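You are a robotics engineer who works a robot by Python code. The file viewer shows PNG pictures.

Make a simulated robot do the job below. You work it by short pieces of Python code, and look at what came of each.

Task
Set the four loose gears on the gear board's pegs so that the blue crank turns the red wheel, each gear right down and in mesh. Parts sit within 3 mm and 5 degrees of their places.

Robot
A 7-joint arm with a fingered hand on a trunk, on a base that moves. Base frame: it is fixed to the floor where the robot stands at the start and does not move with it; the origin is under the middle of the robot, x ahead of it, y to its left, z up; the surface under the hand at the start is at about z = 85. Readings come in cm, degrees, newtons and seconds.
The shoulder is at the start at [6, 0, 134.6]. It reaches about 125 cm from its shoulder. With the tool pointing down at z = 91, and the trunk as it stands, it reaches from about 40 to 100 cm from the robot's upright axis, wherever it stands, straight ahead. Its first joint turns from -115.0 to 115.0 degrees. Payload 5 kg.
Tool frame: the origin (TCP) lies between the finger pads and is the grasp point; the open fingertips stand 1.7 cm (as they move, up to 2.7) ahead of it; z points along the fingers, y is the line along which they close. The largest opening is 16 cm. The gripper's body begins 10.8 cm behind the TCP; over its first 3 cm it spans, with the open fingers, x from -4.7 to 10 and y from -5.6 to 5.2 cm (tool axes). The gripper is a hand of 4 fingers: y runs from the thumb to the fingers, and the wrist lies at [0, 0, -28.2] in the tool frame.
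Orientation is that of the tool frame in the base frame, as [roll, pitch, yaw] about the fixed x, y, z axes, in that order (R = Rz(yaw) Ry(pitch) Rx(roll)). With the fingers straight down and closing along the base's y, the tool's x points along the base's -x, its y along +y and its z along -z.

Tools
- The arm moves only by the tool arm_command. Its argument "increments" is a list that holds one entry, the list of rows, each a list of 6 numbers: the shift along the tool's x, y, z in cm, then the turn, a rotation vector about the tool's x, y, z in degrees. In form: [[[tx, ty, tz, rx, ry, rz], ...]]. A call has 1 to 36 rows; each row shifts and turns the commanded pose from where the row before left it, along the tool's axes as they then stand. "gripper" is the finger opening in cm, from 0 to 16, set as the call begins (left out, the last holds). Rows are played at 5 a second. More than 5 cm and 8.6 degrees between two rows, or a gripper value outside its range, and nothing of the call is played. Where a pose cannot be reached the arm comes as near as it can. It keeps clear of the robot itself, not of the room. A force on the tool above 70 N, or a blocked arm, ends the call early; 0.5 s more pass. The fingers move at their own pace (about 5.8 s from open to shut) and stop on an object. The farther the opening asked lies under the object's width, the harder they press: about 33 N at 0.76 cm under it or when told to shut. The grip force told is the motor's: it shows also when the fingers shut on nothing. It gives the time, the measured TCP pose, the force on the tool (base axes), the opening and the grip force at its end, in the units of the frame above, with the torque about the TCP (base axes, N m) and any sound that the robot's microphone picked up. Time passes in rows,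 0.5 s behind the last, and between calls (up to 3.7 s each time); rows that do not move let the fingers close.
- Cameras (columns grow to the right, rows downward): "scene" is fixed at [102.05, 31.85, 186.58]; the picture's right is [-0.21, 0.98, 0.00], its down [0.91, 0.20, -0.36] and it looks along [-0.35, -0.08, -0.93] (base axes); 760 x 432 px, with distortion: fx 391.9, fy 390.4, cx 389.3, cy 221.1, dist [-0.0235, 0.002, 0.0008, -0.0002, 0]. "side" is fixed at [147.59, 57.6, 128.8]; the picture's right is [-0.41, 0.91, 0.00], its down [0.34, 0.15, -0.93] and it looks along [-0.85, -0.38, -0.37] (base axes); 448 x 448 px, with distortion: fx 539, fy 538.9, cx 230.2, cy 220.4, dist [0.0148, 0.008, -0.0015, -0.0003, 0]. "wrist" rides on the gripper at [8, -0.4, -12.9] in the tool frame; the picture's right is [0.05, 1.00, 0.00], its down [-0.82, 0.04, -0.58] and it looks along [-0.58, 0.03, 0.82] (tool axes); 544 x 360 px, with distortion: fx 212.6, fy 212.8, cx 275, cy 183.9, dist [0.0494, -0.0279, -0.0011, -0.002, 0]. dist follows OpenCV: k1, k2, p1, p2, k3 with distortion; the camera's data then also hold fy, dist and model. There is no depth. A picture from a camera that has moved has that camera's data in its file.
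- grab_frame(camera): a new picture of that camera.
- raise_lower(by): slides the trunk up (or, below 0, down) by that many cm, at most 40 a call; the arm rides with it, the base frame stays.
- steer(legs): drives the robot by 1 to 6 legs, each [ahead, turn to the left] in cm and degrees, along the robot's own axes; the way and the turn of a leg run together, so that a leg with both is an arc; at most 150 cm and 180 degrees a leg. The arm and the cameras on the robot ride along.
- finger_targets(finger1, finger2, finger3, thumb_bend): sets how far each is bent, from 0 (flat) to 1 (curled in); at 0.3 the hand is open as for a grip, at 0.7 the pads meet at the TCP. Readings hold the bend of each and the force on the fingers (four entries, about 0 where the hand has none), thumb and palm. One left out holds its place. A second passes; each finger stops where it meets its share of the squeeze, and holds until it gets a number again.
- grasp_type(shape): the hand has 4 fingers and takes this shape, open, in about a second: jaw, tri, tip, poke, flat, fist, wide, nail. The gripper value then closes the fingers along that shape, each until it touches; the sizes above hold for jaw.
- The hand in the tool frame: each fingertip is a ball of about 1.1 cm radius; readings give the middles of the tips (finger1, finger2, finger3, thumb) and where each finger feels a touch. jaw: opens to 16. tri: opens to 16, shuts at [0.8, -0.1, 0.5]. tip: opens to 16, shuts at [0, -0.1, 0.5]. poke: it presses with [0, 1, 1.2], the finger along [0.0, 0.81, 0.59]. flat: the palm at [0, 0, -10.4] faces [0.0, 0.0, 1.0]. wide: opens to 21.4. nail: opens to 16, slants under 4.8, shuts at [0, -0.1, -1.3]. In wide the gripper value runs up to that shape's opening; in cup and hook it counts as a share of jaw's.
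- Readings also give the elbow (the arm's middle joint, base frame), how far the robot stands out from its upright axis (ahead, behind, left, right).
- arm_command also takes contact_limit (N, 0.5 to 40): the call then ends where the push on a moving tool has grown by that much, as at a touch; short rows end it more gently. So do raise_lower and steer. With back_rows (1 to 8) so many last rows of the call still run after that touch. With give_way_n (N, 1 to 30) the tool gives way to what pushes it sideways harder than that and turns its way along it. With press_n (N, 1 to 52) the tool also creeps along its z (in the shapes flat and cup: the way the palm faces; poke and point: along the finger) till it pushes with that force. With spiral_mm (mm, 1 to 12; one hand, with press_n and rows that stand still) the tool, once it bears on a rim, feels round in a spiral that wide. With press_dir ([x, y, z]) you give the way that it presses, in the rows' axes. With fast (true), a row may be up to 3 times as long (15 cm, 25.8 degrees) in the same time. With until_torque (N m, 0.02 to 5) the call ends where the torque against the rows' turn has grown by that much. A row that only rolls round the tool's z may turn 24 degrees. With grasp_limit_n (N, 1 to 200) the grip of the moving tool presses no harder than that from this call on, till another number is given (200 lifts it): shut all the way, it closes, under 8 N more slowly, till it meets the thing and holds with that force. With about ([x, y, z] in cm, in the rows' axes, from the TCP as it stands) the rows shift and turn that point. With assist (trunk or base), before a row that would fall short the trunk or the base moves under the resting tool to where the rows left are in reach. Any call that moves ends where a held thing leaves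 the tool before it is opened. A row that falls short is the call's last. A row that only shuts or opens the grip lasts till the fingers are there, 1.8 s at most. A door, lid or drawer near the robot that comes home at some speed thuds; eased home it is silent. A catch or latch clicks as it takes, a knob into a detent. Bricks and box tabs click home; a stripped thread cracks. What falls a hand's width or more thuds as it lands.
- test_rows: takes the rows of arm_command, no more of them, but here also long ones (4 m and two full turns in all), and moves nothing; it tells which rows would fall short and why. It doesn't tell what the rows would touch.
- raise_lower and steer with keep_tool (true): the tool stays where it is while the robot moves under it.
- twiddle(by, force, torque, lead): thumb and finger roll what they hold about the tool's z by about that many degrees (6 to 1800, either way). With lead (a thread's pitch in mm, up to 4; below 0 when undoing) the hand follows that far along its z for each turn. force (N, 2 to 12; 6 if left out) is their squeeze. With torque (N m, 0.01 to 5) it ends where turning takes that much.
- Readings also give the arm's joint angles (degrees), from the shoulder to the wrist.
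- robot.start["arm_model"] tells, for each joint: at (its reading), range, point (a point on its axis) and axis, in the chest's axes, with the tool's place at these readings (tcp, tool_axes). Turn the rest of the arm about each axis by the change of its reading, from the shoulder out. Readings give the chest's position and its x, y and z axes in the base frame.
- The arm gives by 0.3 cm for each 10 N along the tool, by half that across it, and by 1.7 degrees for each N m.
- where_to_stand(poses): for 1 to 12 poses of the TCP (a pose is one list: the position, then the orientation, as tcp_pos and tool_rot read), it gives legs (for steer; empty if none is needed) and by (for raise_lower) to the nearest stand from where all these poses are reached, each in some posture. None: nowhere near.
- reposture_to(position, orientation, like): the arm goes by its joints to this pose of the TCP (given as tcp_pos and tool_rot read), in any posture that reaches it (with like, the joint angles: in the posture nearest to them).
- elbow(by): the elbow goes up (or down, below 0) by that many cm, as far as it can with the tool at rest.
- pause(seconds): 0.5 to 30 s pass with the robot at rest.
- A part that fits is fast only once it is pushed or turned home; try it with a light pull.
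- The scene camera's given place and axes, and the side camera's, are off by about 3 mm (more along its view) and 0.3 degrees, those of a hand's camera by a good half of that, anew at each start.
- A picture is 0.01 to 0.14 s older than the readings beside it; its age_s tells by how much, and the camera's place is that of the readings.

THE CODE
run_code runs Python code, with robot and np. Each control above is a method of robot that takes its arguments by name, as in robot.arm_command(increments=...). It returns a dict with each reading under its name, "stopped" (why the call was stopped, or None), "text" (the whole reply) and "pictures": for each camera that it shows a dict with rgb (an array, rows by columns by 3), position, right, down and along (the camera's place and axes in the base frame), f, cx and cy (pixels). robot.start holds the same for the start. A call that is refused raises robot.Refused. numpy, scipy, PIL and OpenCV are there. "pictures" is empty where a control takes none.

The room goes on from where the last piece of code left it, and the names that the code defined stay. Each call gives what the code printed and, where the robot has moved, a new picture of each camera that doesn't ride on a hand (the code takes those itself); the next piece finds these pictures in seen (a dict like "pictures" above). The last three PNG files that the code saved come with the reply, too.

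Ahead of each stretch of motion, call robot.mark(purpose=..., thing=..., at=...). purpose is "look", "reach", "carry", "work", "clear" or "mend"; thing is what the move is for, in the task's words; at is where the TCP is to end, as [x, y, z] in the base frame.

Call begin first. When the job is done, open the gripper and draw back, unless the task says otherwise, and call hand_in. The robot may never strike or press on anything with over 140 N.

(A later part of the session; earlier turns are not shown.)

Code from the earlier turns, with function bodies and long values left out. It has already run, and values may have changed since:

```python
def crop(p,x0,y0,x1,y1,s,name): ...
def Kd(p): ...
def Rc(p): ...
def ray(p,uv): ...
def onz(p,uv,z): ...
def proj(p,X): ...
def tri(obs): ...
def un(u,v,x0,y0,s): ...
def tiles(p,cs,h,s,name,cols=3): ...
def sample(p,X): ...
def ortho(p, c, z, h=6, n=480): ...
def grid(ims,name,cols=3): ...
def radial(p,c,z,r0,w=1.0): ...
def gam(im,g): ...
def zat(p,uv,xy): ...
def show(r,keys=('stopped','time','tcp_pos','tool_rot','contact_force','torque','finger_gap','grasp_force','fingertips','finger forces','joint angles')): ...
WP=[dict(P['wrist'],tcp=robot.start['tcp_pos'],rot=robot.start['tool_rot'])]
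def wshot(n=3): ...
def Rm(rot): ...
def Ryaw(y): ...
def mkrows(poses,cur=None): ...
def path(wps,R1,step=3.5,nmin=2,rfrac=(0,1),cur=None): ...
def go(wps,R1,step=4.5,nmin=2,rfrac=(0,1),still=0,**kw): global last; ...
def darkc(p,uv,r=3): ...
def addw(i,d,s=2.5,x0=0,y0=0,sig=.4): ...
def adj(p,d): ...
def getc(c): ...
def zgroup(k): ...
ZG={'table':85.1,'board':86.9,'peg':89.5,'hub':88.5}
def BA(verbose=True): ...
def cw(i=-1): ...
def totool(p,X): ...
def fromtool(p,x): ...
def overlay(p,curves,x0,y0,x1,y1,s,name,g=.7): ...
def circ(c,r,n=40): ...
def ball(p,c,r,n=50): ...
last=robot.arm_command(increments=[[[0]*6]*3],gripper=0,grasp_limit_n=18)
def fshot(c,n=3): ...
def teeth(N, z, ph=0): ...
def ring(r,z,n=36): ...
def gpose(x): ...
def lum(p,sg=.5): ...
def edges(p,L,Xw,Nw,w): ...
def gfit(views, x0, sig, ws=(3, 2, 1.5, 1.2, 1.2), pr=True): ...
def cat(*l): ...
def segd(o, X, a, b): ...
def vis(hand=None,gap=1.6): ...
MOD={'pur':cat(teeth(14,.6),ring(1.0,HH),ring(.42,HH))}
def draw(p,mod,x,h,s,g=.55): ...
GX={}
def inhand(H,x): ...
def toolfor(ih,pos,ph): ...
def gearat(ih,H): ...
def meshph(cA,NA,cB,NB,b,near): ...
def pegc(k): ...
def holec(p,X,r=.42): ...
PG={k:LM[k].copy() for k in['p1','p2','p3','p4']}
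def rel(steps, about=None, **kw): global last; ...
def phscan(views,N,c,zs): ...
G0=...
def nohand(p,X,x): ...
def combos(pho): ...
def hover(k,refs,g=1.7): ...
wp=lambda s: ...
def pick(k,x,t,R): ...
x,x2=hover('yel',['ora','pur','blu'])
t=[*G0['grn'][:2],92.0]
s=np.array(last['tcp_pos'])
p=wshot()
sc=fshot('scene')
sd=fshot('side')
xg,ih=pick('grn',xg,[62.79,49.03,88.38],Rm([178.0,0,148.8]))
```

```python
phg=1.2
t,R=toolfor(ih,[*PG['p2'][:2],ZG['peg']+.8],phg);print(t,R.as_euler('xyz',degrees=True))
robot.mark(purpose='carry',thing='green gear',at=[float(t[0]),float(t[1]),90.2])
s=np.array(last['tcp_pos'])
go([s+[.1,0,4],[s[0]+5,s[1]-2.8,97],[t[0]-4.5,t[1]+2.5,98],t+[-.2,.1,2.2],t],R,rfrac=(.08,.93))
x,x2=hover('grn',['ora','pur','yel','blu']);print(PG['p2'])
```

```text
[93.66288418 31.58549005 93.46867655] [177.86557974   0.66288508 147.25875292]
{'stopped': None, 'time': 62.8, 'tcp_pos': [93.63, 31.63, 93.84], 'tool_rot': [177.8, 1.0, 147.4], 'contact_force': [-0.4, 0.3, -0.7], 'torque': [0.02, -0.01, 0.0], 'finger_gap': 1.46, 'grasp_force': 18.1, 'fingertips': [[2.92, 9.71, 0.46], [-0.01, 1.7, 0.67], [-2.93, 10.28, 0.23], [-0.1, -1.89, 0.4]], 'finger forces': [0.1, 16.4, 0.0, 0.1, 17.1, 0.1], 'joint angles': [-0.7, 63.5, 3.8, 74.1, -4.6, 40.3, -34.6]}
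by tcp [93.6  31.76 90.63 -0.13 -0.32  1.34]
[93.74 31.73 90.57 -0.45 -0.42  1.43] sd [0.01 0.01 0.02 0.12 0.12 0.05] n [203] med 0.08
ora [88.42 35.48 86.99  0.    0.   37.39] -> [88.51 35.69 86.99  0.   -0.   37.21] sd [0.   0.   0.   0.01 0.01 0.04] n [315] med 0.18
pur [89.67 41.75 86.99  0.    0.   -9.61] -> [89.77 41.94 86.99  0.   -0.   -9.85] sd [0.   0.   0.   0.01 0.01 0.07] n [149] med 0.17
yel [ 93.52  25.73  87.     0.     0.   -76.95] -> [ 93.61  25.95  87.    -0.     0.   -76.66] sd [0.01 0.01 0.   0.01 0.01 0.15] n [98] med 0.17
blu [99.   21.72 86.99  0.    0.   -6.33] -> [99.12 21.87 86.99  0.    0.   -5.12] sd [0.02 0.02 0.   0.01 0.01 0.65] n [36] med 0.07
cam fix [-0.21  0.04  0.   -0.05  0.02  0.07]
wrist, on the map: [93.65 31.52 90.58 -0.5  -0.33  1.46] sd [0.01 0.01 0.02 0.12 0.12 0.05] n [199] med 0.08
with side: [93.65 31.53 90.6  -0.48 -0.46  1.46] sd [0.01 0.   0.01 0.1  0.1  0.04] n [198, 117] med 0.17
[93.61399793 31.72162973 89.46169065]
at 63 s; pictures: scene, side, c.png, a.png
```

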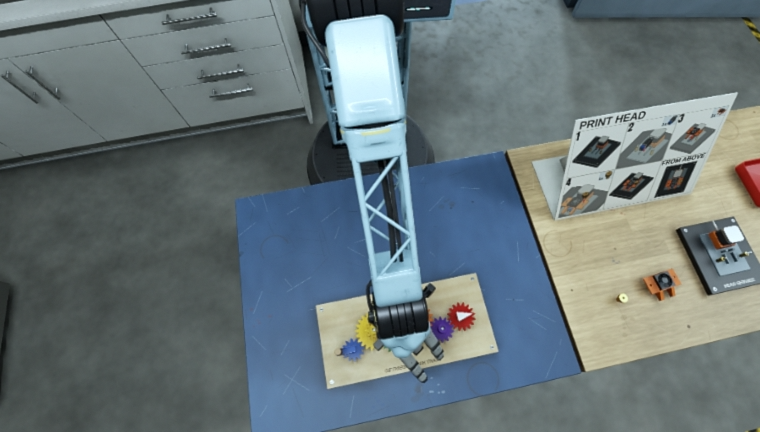

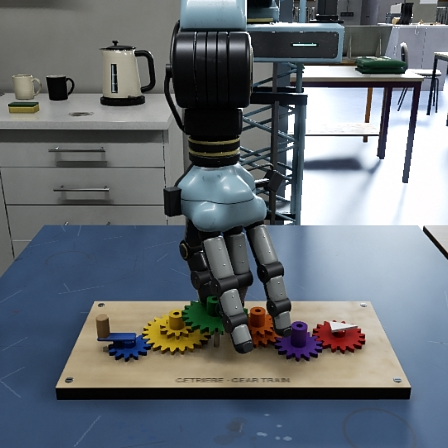

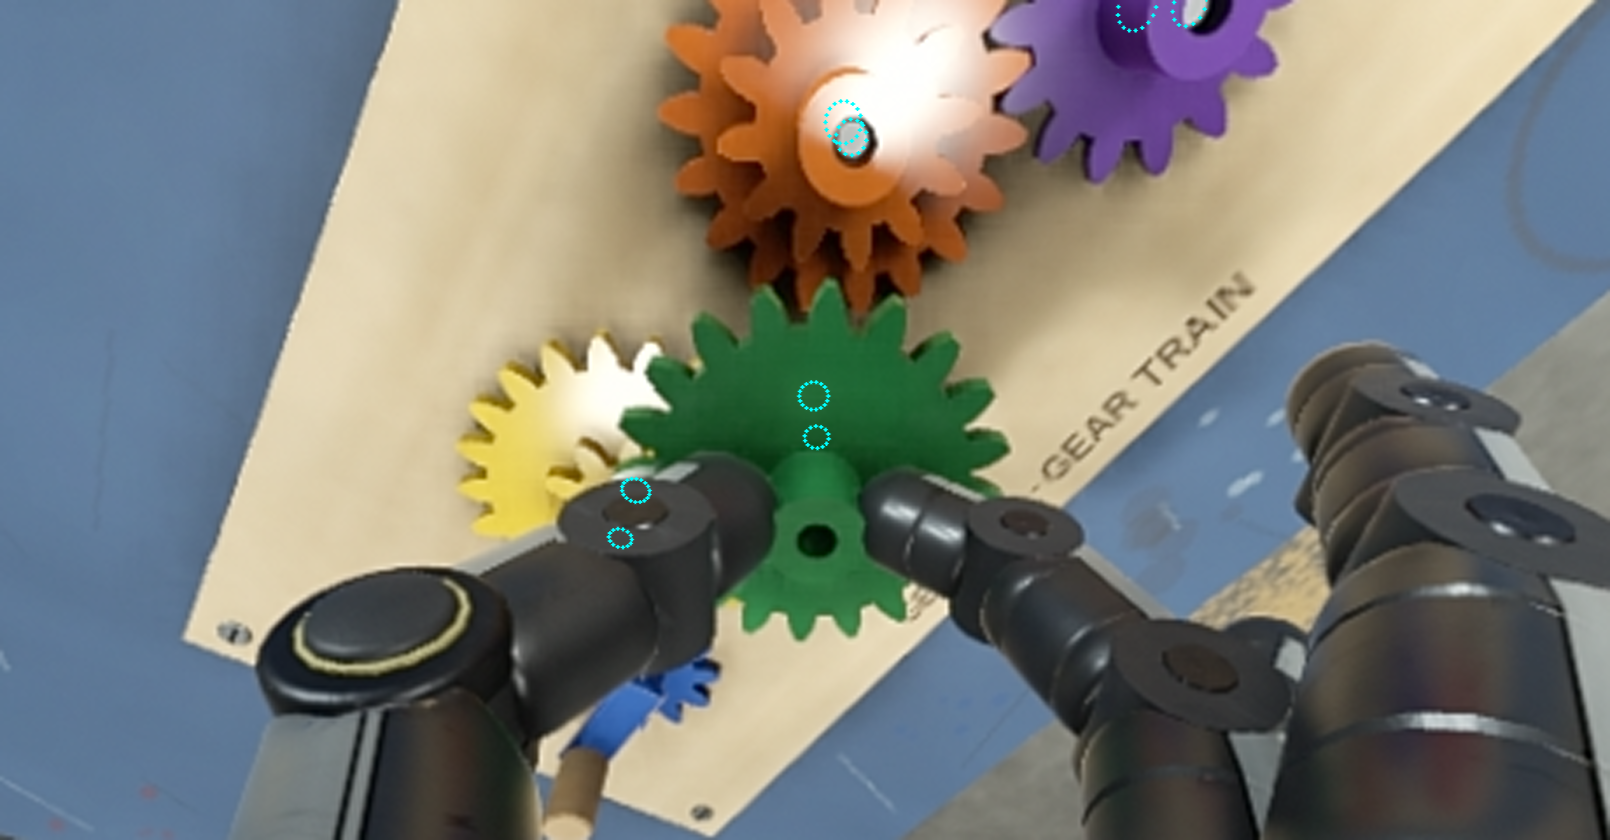

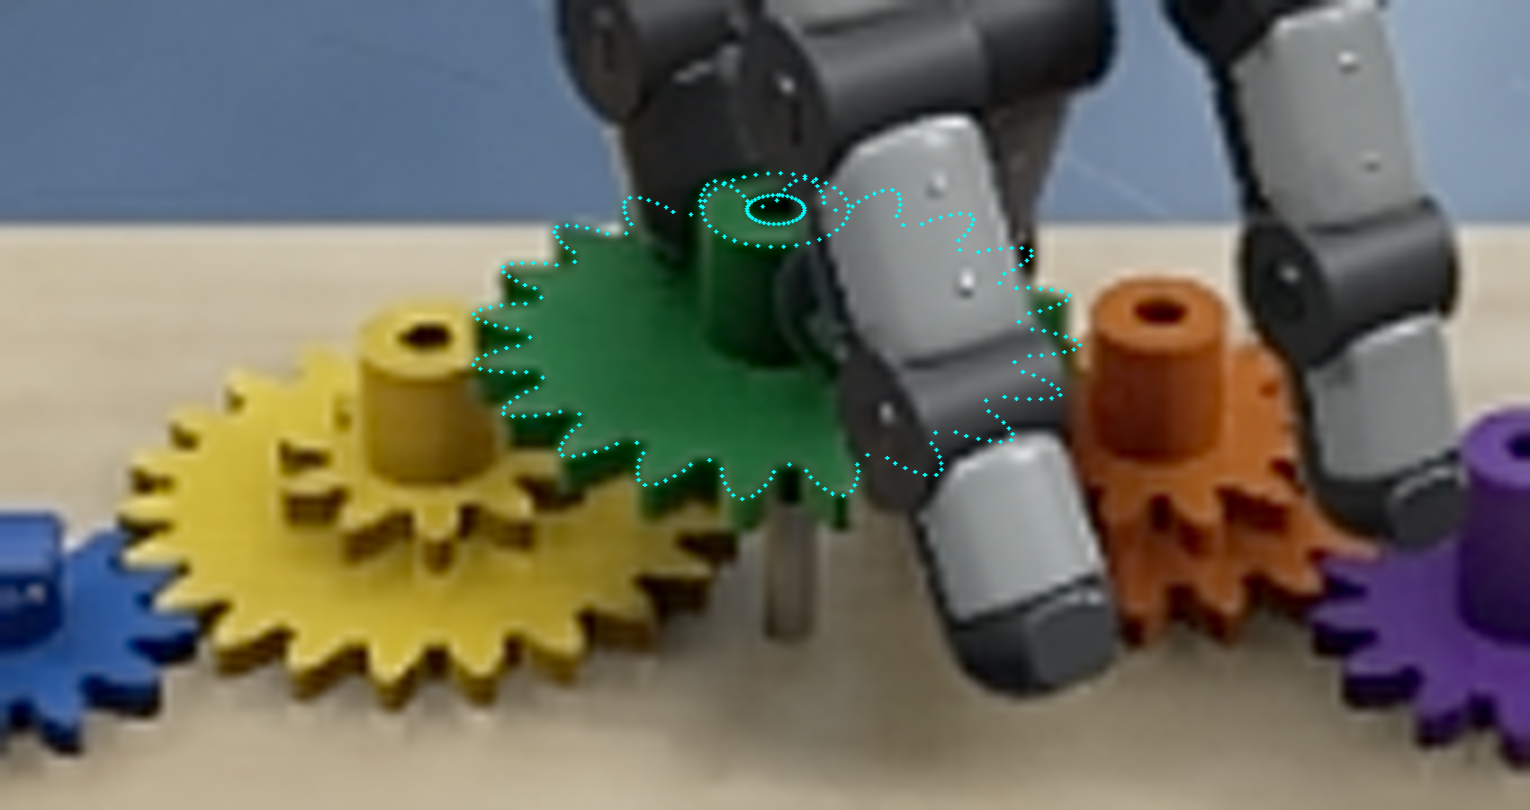

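```python
ih=inhand(WP[-1],x2)
d=np.r_[PG['p2'][:2]-x2[:2],-.7,-x2[3],-x2[4],phg-x2[5]];print(d)
rel([d/3]*3,about=ih[0],contact_limit=6)
x,x2=hover('grn',['ora','pur','yel']);print(PG['p2'])
```

```text
[-0.03295938  0.19377791 -0.7         0.48022434  0.46155722 -0.26148559]
{'stopped': None, 'time': 63.8, 'tcp_pos': [93.62, 31.84, 93.1], 'tool_rot': [177.9, 0.3, 146.9], 'contact_force': [-0.4, 0.4, -0.6], 'torque': [0.0, -0.01, -0.01], 'finger_gap': 1.46, 'grasp_force': 17.7, 'fingertips': [[2.92, 9.71, 0.46], [-0.01, 1.7, 0.67], [-2.93, 10.28, 0.23], [-0.1, -1.89, 0.4]], 'finger forces': [0.1, 16.5, 0.1, 0.0, 17.1, 0.0], 'joint angles': [-0.5, 64.5, 4.1, 73.2, -4.2, 40.6, -34.5]}
by tcp [93.6  31.75 89.86 -0.19  0.18  0.96]
[93.5  31.91 89.76 -0.11  0.41  0.94] sd [0.01 0.01 0.02 0.13 0.12 0.05] n [198] med 0.09
ora [88.42 35.48 86.99  0.    0.   37.39] -> [88.33 35.63 86.99  0.    0.   37.23] sd [0.   0.   0.   0.01 0.01 0.04] n [303] med 0.17
pur [89.67 41.75 86.99  0.    0.   -9.61] -> [89.58 41.87 86.99  0.    0.   -9.87] sd [0.   0.   0.   0.01 0.01 0.07] n [149] med 0.17
yel [ 93.52  25.73  87.     0.     0.   -76.95] -> [ 93.43  25.9   87.    -0.    -0.   -76.77] sd [0.01 0.01 0.   0.01 0.01 0.12] n [92] med 0.16
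cam fix [-0.09  0.15  0.04  0.01 -0.01  0.01]
wrist, on the map: [93.59 31.76 89.81 -0.1   0.4   0.95] sd [0.01 0.01 0.02 0.12 0.12 0.05] n [200] med 0.08
with side: [93.59 31.75 89.82 -0.24  0.19  0.9 ] sd [0.01 0.   0.01 0.1  0.1  0.04] n [200, 118] med 0.17
[93.61399793 31.72162973 89.46169065]
at 64 s; pictures: scene, side, c.png, a.png
```

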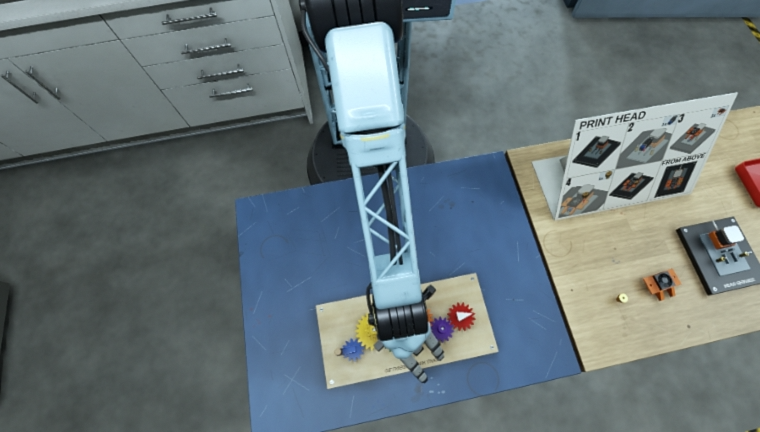

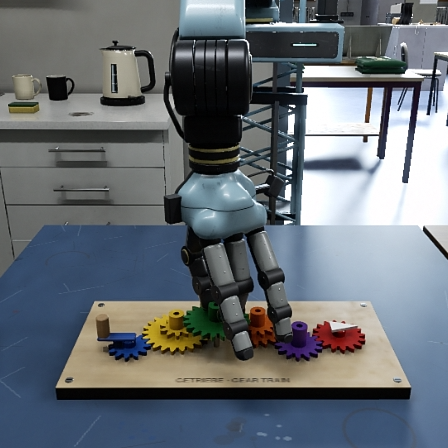

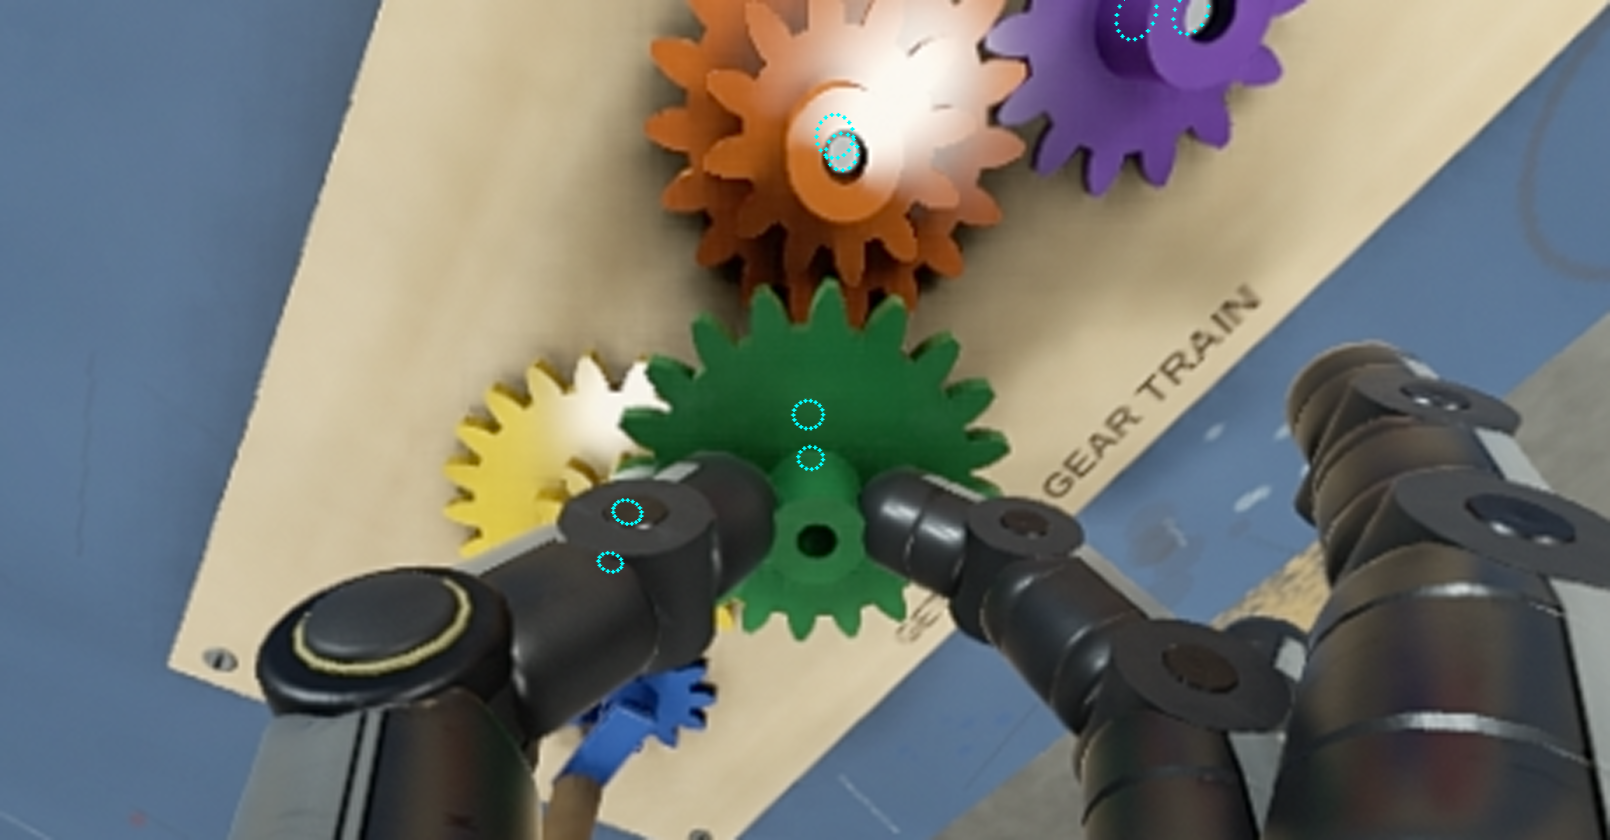

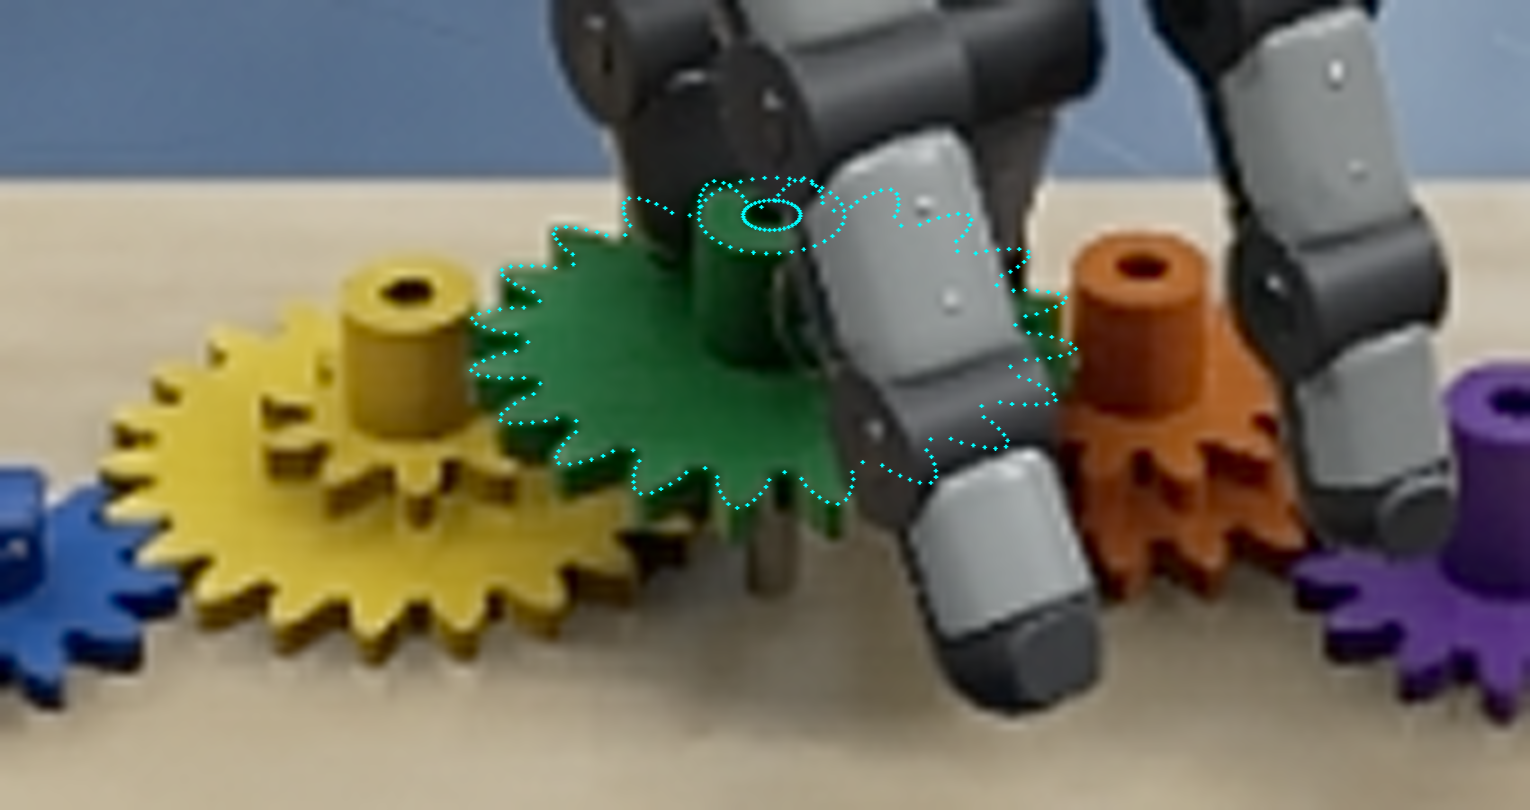

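```python
ih=inhand(WP[-1],x2)
rel([[.02,-.02,-.2,0,0,.25]]+[[0,0,-.2]]*4+[[0,0,-.3]]*3+[[0,0,-.18]]*6,contact_limit=6)
x,x2=hover('grn',['ora','pur','yel'])
```

```text
{'stopped': "stopped in row 14: the force on the tool changed by as much as was asked; the commanded pose now lies on the row's line, as far along as the tool got", 'time': 67.4, 'tcp_pos': [93.54, 31.85, 90.17], 'tool_rot': [177.9, 0.2, 147.4], 'contact_force': [-0.3, -0.4, 0.1], 'torque': [0.02, 0.01, 0.01], 'finger_gap': 1.47, 'grasp_force': 17.5, 'fingertips': [[2.92, 9.71, 0.46], [-0.01, 1.7, 0.67], [-2.93, 10.28, 0.23], [-0.1, -1.89, 0.4]], 'finger forces': [0.0, 17.1, 0.0, 0.0, 18.9, 0.0], 'joint angles': [-0.5, 67.0, 4.2, 71.9, -4.5, 39.3, -35.0]}
by tcp [93.51 31.76 86.89 -0.19  0.28  1.41]
[93.62 31.86 86.81  0.2   0.5   1.48] sd [0.01 0.01 0.02 0.12 0.11 0.05] n [209] med 0.08
ora [88.42 35.48 86.99  0.    0.   37.39] -> [88.39 35.63 86.99  0.    0.   37.15] sd [0.   0.   0.   0.01 0.01 0.04] n [279] med 0.2
pur [89.67 41.75 86.99  0.    0.   -9.61] -> [89.63 41.82 86.99  0.    0.   -9.42] sd [0.   0.   0.   0.01 0.01 0.08] n [132] med 0.17
yel [ 93.52  25.73  87.     0.     0.   -76.95] -> [ 93.47  25.93  87.     0.     0.   -77.33] sd [0.01 0.   0.   0.01 0.01 0.06] n [111] med 0.17
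cam fix [-0.14  0.14 -0.05 -0.03 -0.1  -0.02]
wrist, on the map: [93.64 31.72 86.93  0.28  0.43  1.52] sd [0.01 0.01 0.02 0.12 0.12 0.05] n [208] med 0.08
with side: [93.64 31.71 86.95 -0.    0.35  1.42] sd [0.01 0.   0.01 0.1  0.11 0.04] n [208, 122] med 0.17
at 67 s; pictures: scene, side, c.png, a.png
```

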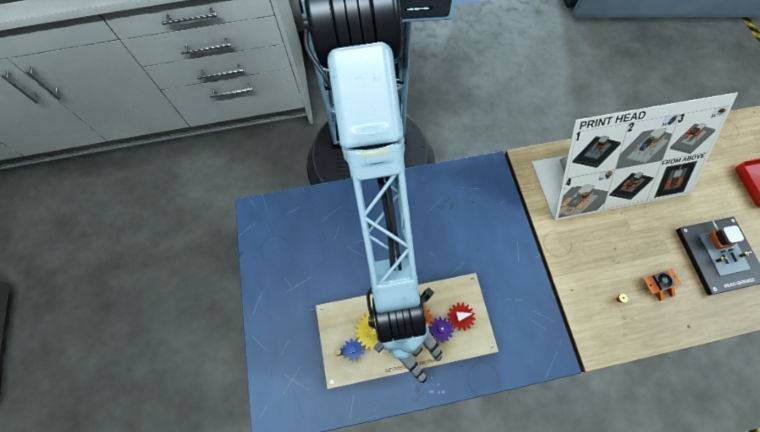

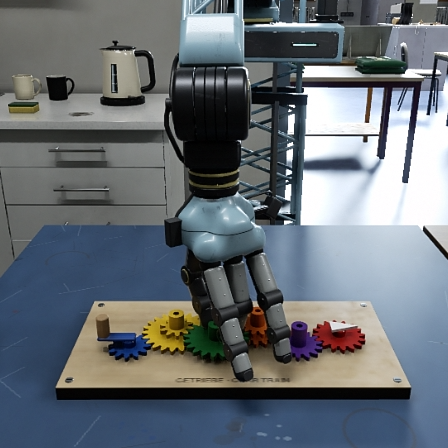

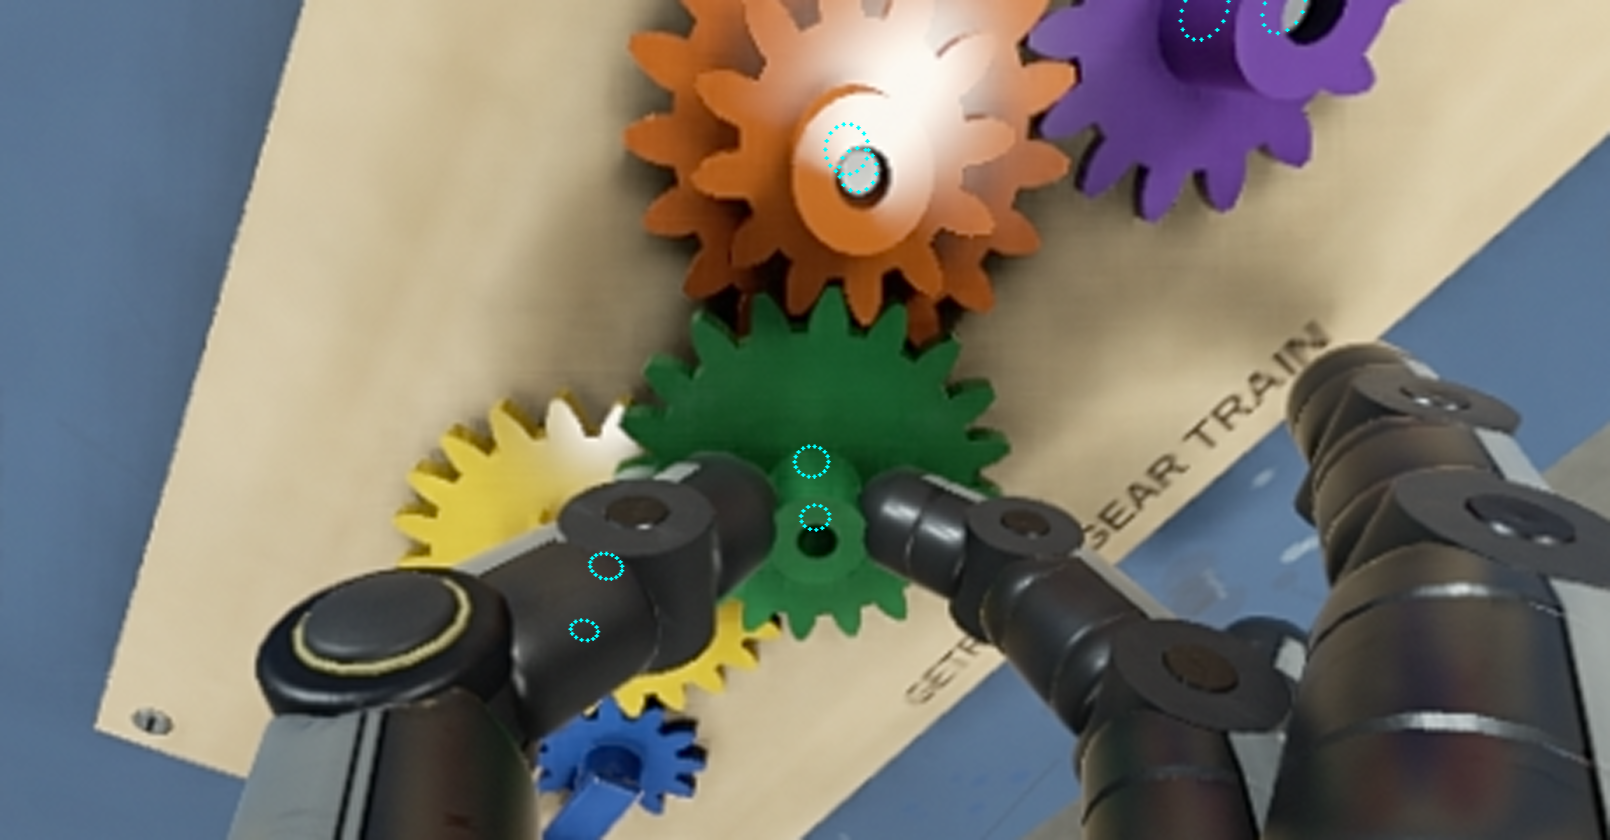

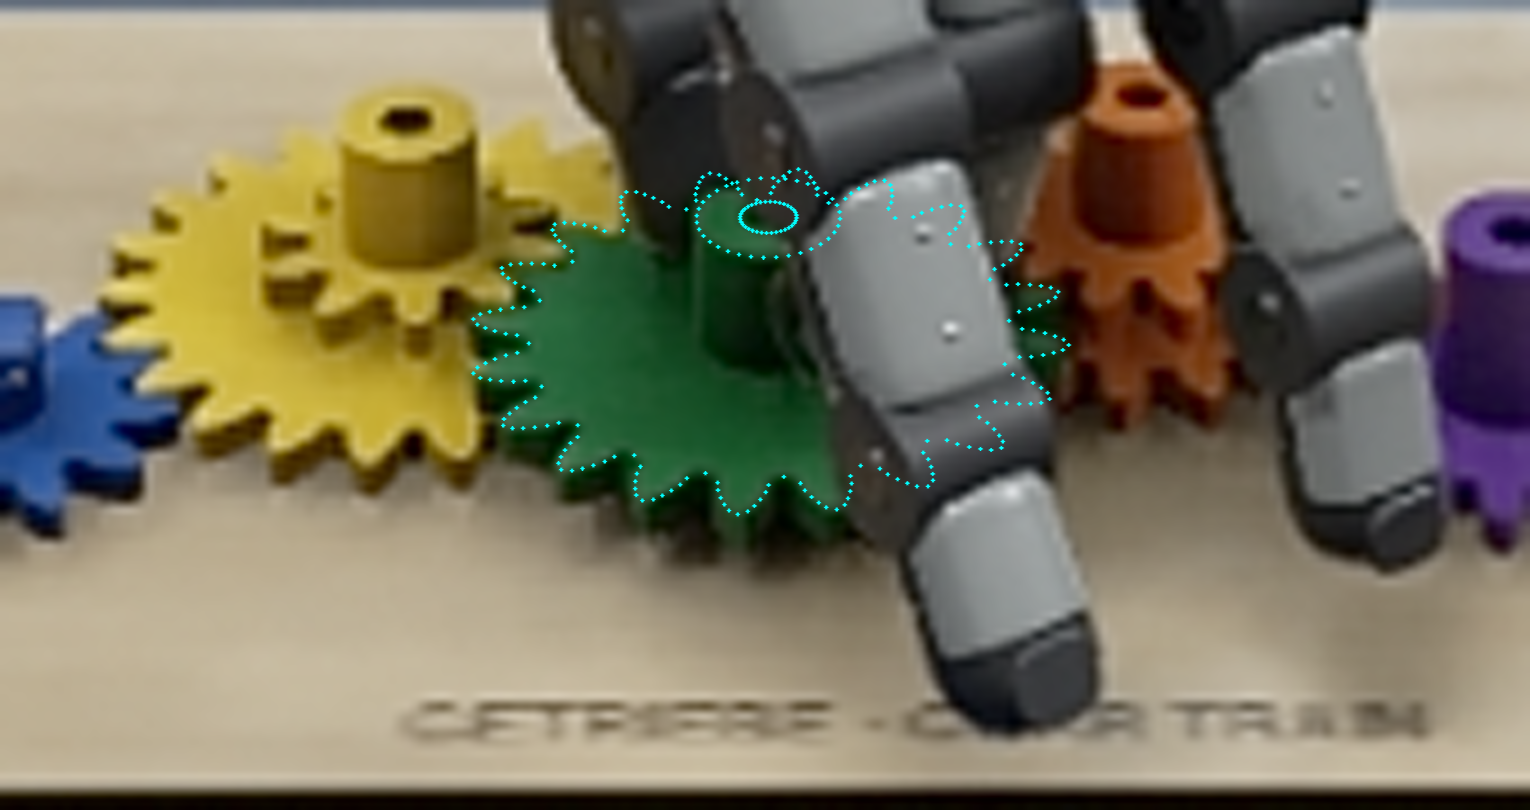

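```python
GX['grn']=np.r_[93.62,31.72,86.97,0,0,x2[5]]
t=[78,27,107]
robot.mark(purpose='clear',thing='green gear',at=t)
rel([[0,0,0]],gripper=3.4)
s=np.array(last['tcp_pos'])
go([s+[0,0,4.5],s+[-3,-.9,10],t],Rm(last['tool_rot']),gripper=4.0)
sc=fshot('scene');sd=fshot('side');p=wshot()
F={}
for k in('blu','yel','grn','ora','pur','red'):
    print(k,end=' ');F[k]=gfit([(sc,*MOD[k],nohand),(sd,*MOD[k],nohand)],GX[k],[.3,.3,.3,2,2,5])
for a,na,b,nb in(('blu',12,'yel',22),('yel',10,'grn',20),('grn',20,'ora',12),('ora',18,'pur',14),('pur',14,'red',16)):
    print(a,b,'dist',np.linalg.norm(F[a][:2]-F[b][:2]).round(2),'want',(na+nb)*.2,'phase err',round(meshph(F[a],na,F[b],nb,F[b][5],F[a][5])-F[a][5],2))
crop(gam(sc['rgb'],.9),325,285,495,380,9,'a.png');crop(gam(sd['rgb'],.8),85,290,380,380,6,'b.png');crop(gam(p['rgb'],.8),0,0,544,360,2.5,'c.png')
```

```text
{'stopped': None, 'time': 69.1, 'tcp_pos': [93.55, 31.85, 90.16], 'tool_rot': [177.9, 0.5, 147.4], 'contact_force': [-0.6, 0.1, 0.4], 'torque': [-0.03, -0.01, 0.03], 'finger_gap': 3.83, 'grasp_force': 0.0, 'fingertips': [[3.0, 11.75, -0.92], [0.01, 2.84, 0.64], [-3.03, 12.31, -1.41], [0.05, -3.43, 0.43]], 'finger forces': [0.0, 0.1, 0.0, 0.0, 0.6, 0.0], 'joint angles': [-0.5, 67.0, 4.2, 71.9, -4.5, 39.4, -34.9]}
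{'stopped': None, 'time': 71.4, 'tcp_pos': [78.07, 27.0, 107.09], 'tool_rot': [177.7, 0.5, 147.4], 'contact_force': [-0.3, -0.5, -0.2], 'torque': [0.01, 0.01, -0.03], 'finger_gap': 4.02, 'grasp_force': 0.0, 'fingertips': [[2.9, 12.59, -1.44], [0.03, 2.94, 0.65], [-3.03, 12.39, -1.48], [0.04, -3.31, 0.42]], 'finger forces': [0.0, 0.0, 0.0, 0.0, 0.0, 0.0], 'joint angles': [0.4, 39.5, 5.2, 105.7, -4.3, 33.1, -33.3]}
blu [99.01 21.71 87.01  0.26  0.3  -6.47] sd [0.01 0.01 0.01 0.3  0.31 0.21] n [116, 97] med 0.17
yel [ 93.51  25.66  86.95  -0.33  -0.17 -77.37] sd [0.01 0.01 0.01 0.13 0.14 0.09] n [294, 280] med 0.18
grn [93.65 31.7  86.96 -0.04  0.19  1.54] sd [0.01 0.01 0.01 0.12 0.12 0.09] n [238, 279] med 0.18
ora [88.4  35.49 86.98  0.18  0.08 37.38] sd [0.01 0.01 0.01 0.13 0.13 0.1 ] n [320, 327] med 0.19
pur [89.66 41.72 86.99 -0.31 -0.08 -9.59] sd [0.01 0.01 0.01 0.16 0.16 0.14] n [228, 209] med 0.18
red [85.51 46.08 87.03 -0.04 -0.26  1.57] sd [0.01 0.01 0.01 0.18 0.18 0.13] n [187, 146] med 0.18
blu yel dist 6.77 want 6.800000000000001 phase err 2.12
yel grn dist 6.04 want 6.0 phase err -1.79
grn ora dist 6.48 want 6.4 phase err -0.24
ora pur dist 6.35 want 6.4 phase err -0.27
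pur red dist 6.02 want 6.0 phase err -1.84
at 71 s; pictures: scene, side, a.png, b.png, c.png
```

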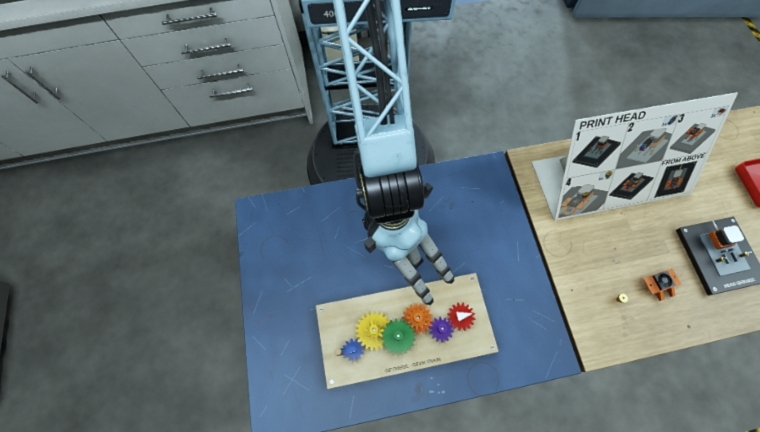

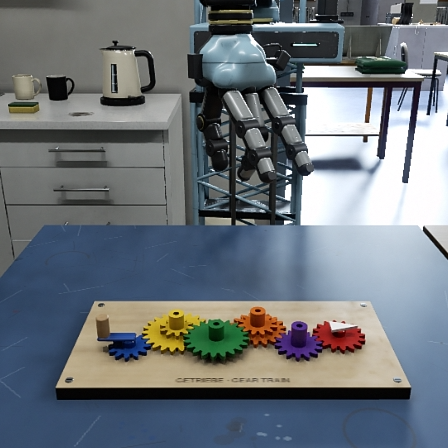

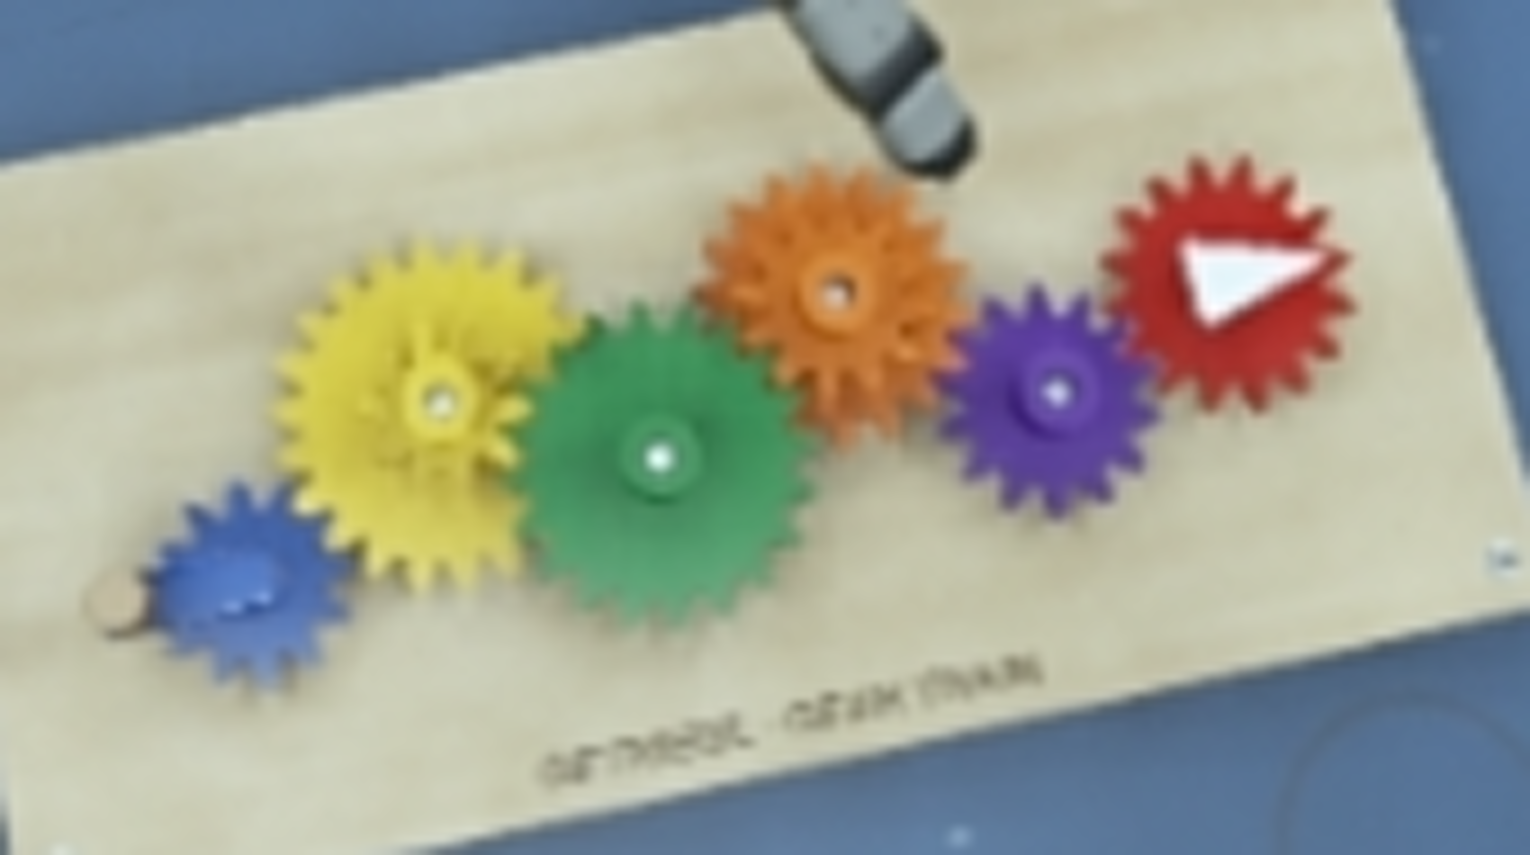

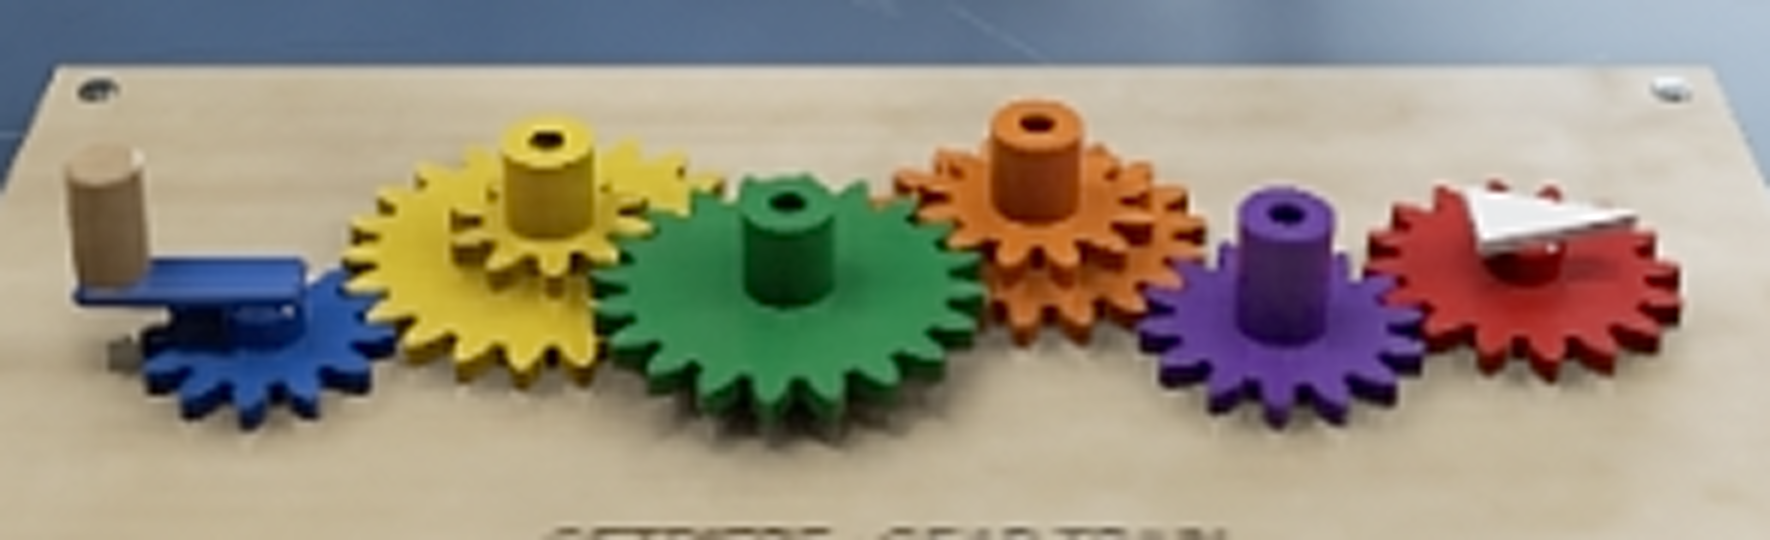

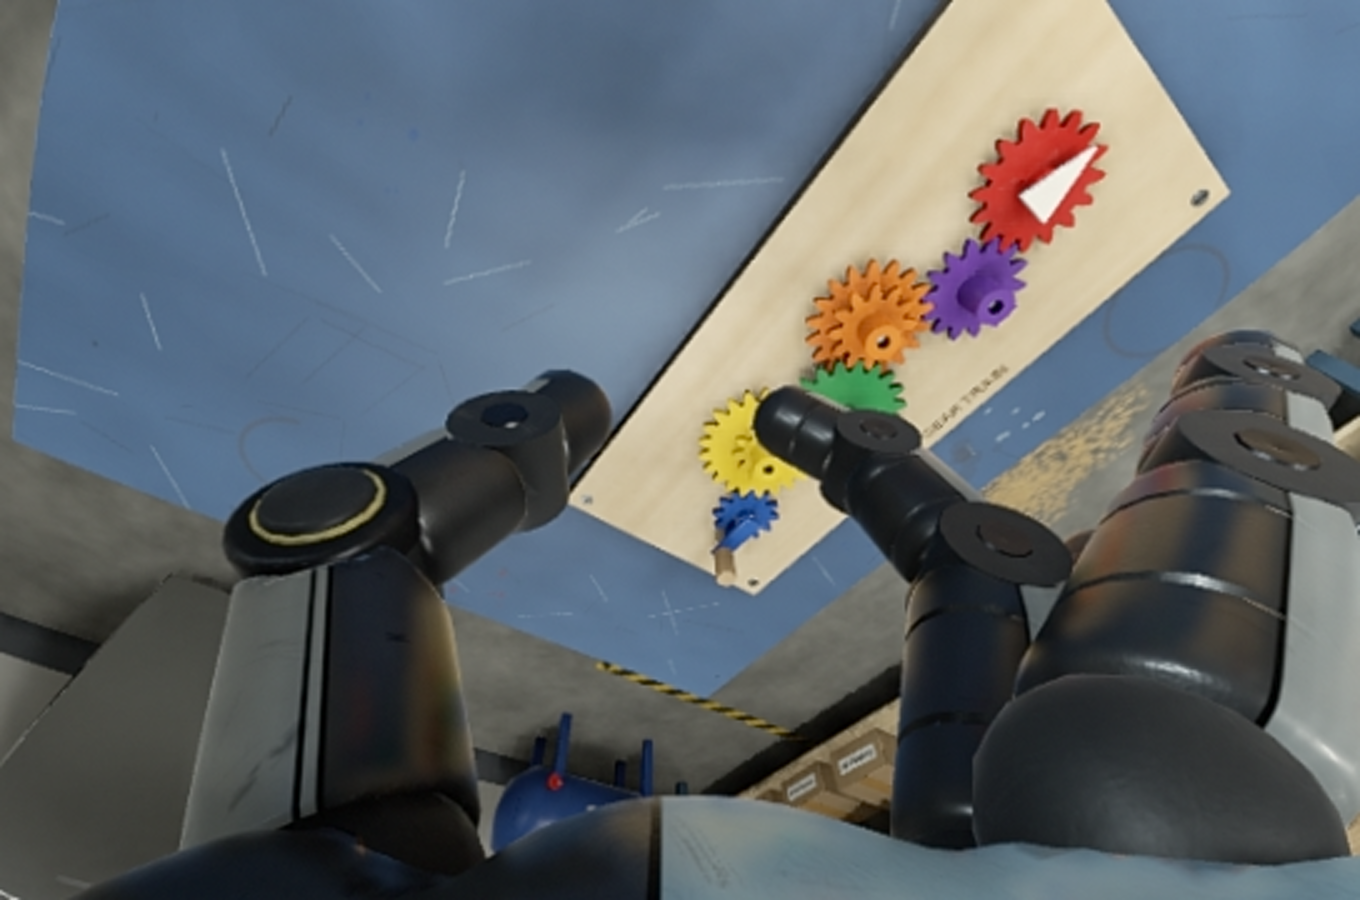

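Request:
hand_in()

```text
Handed in.
```

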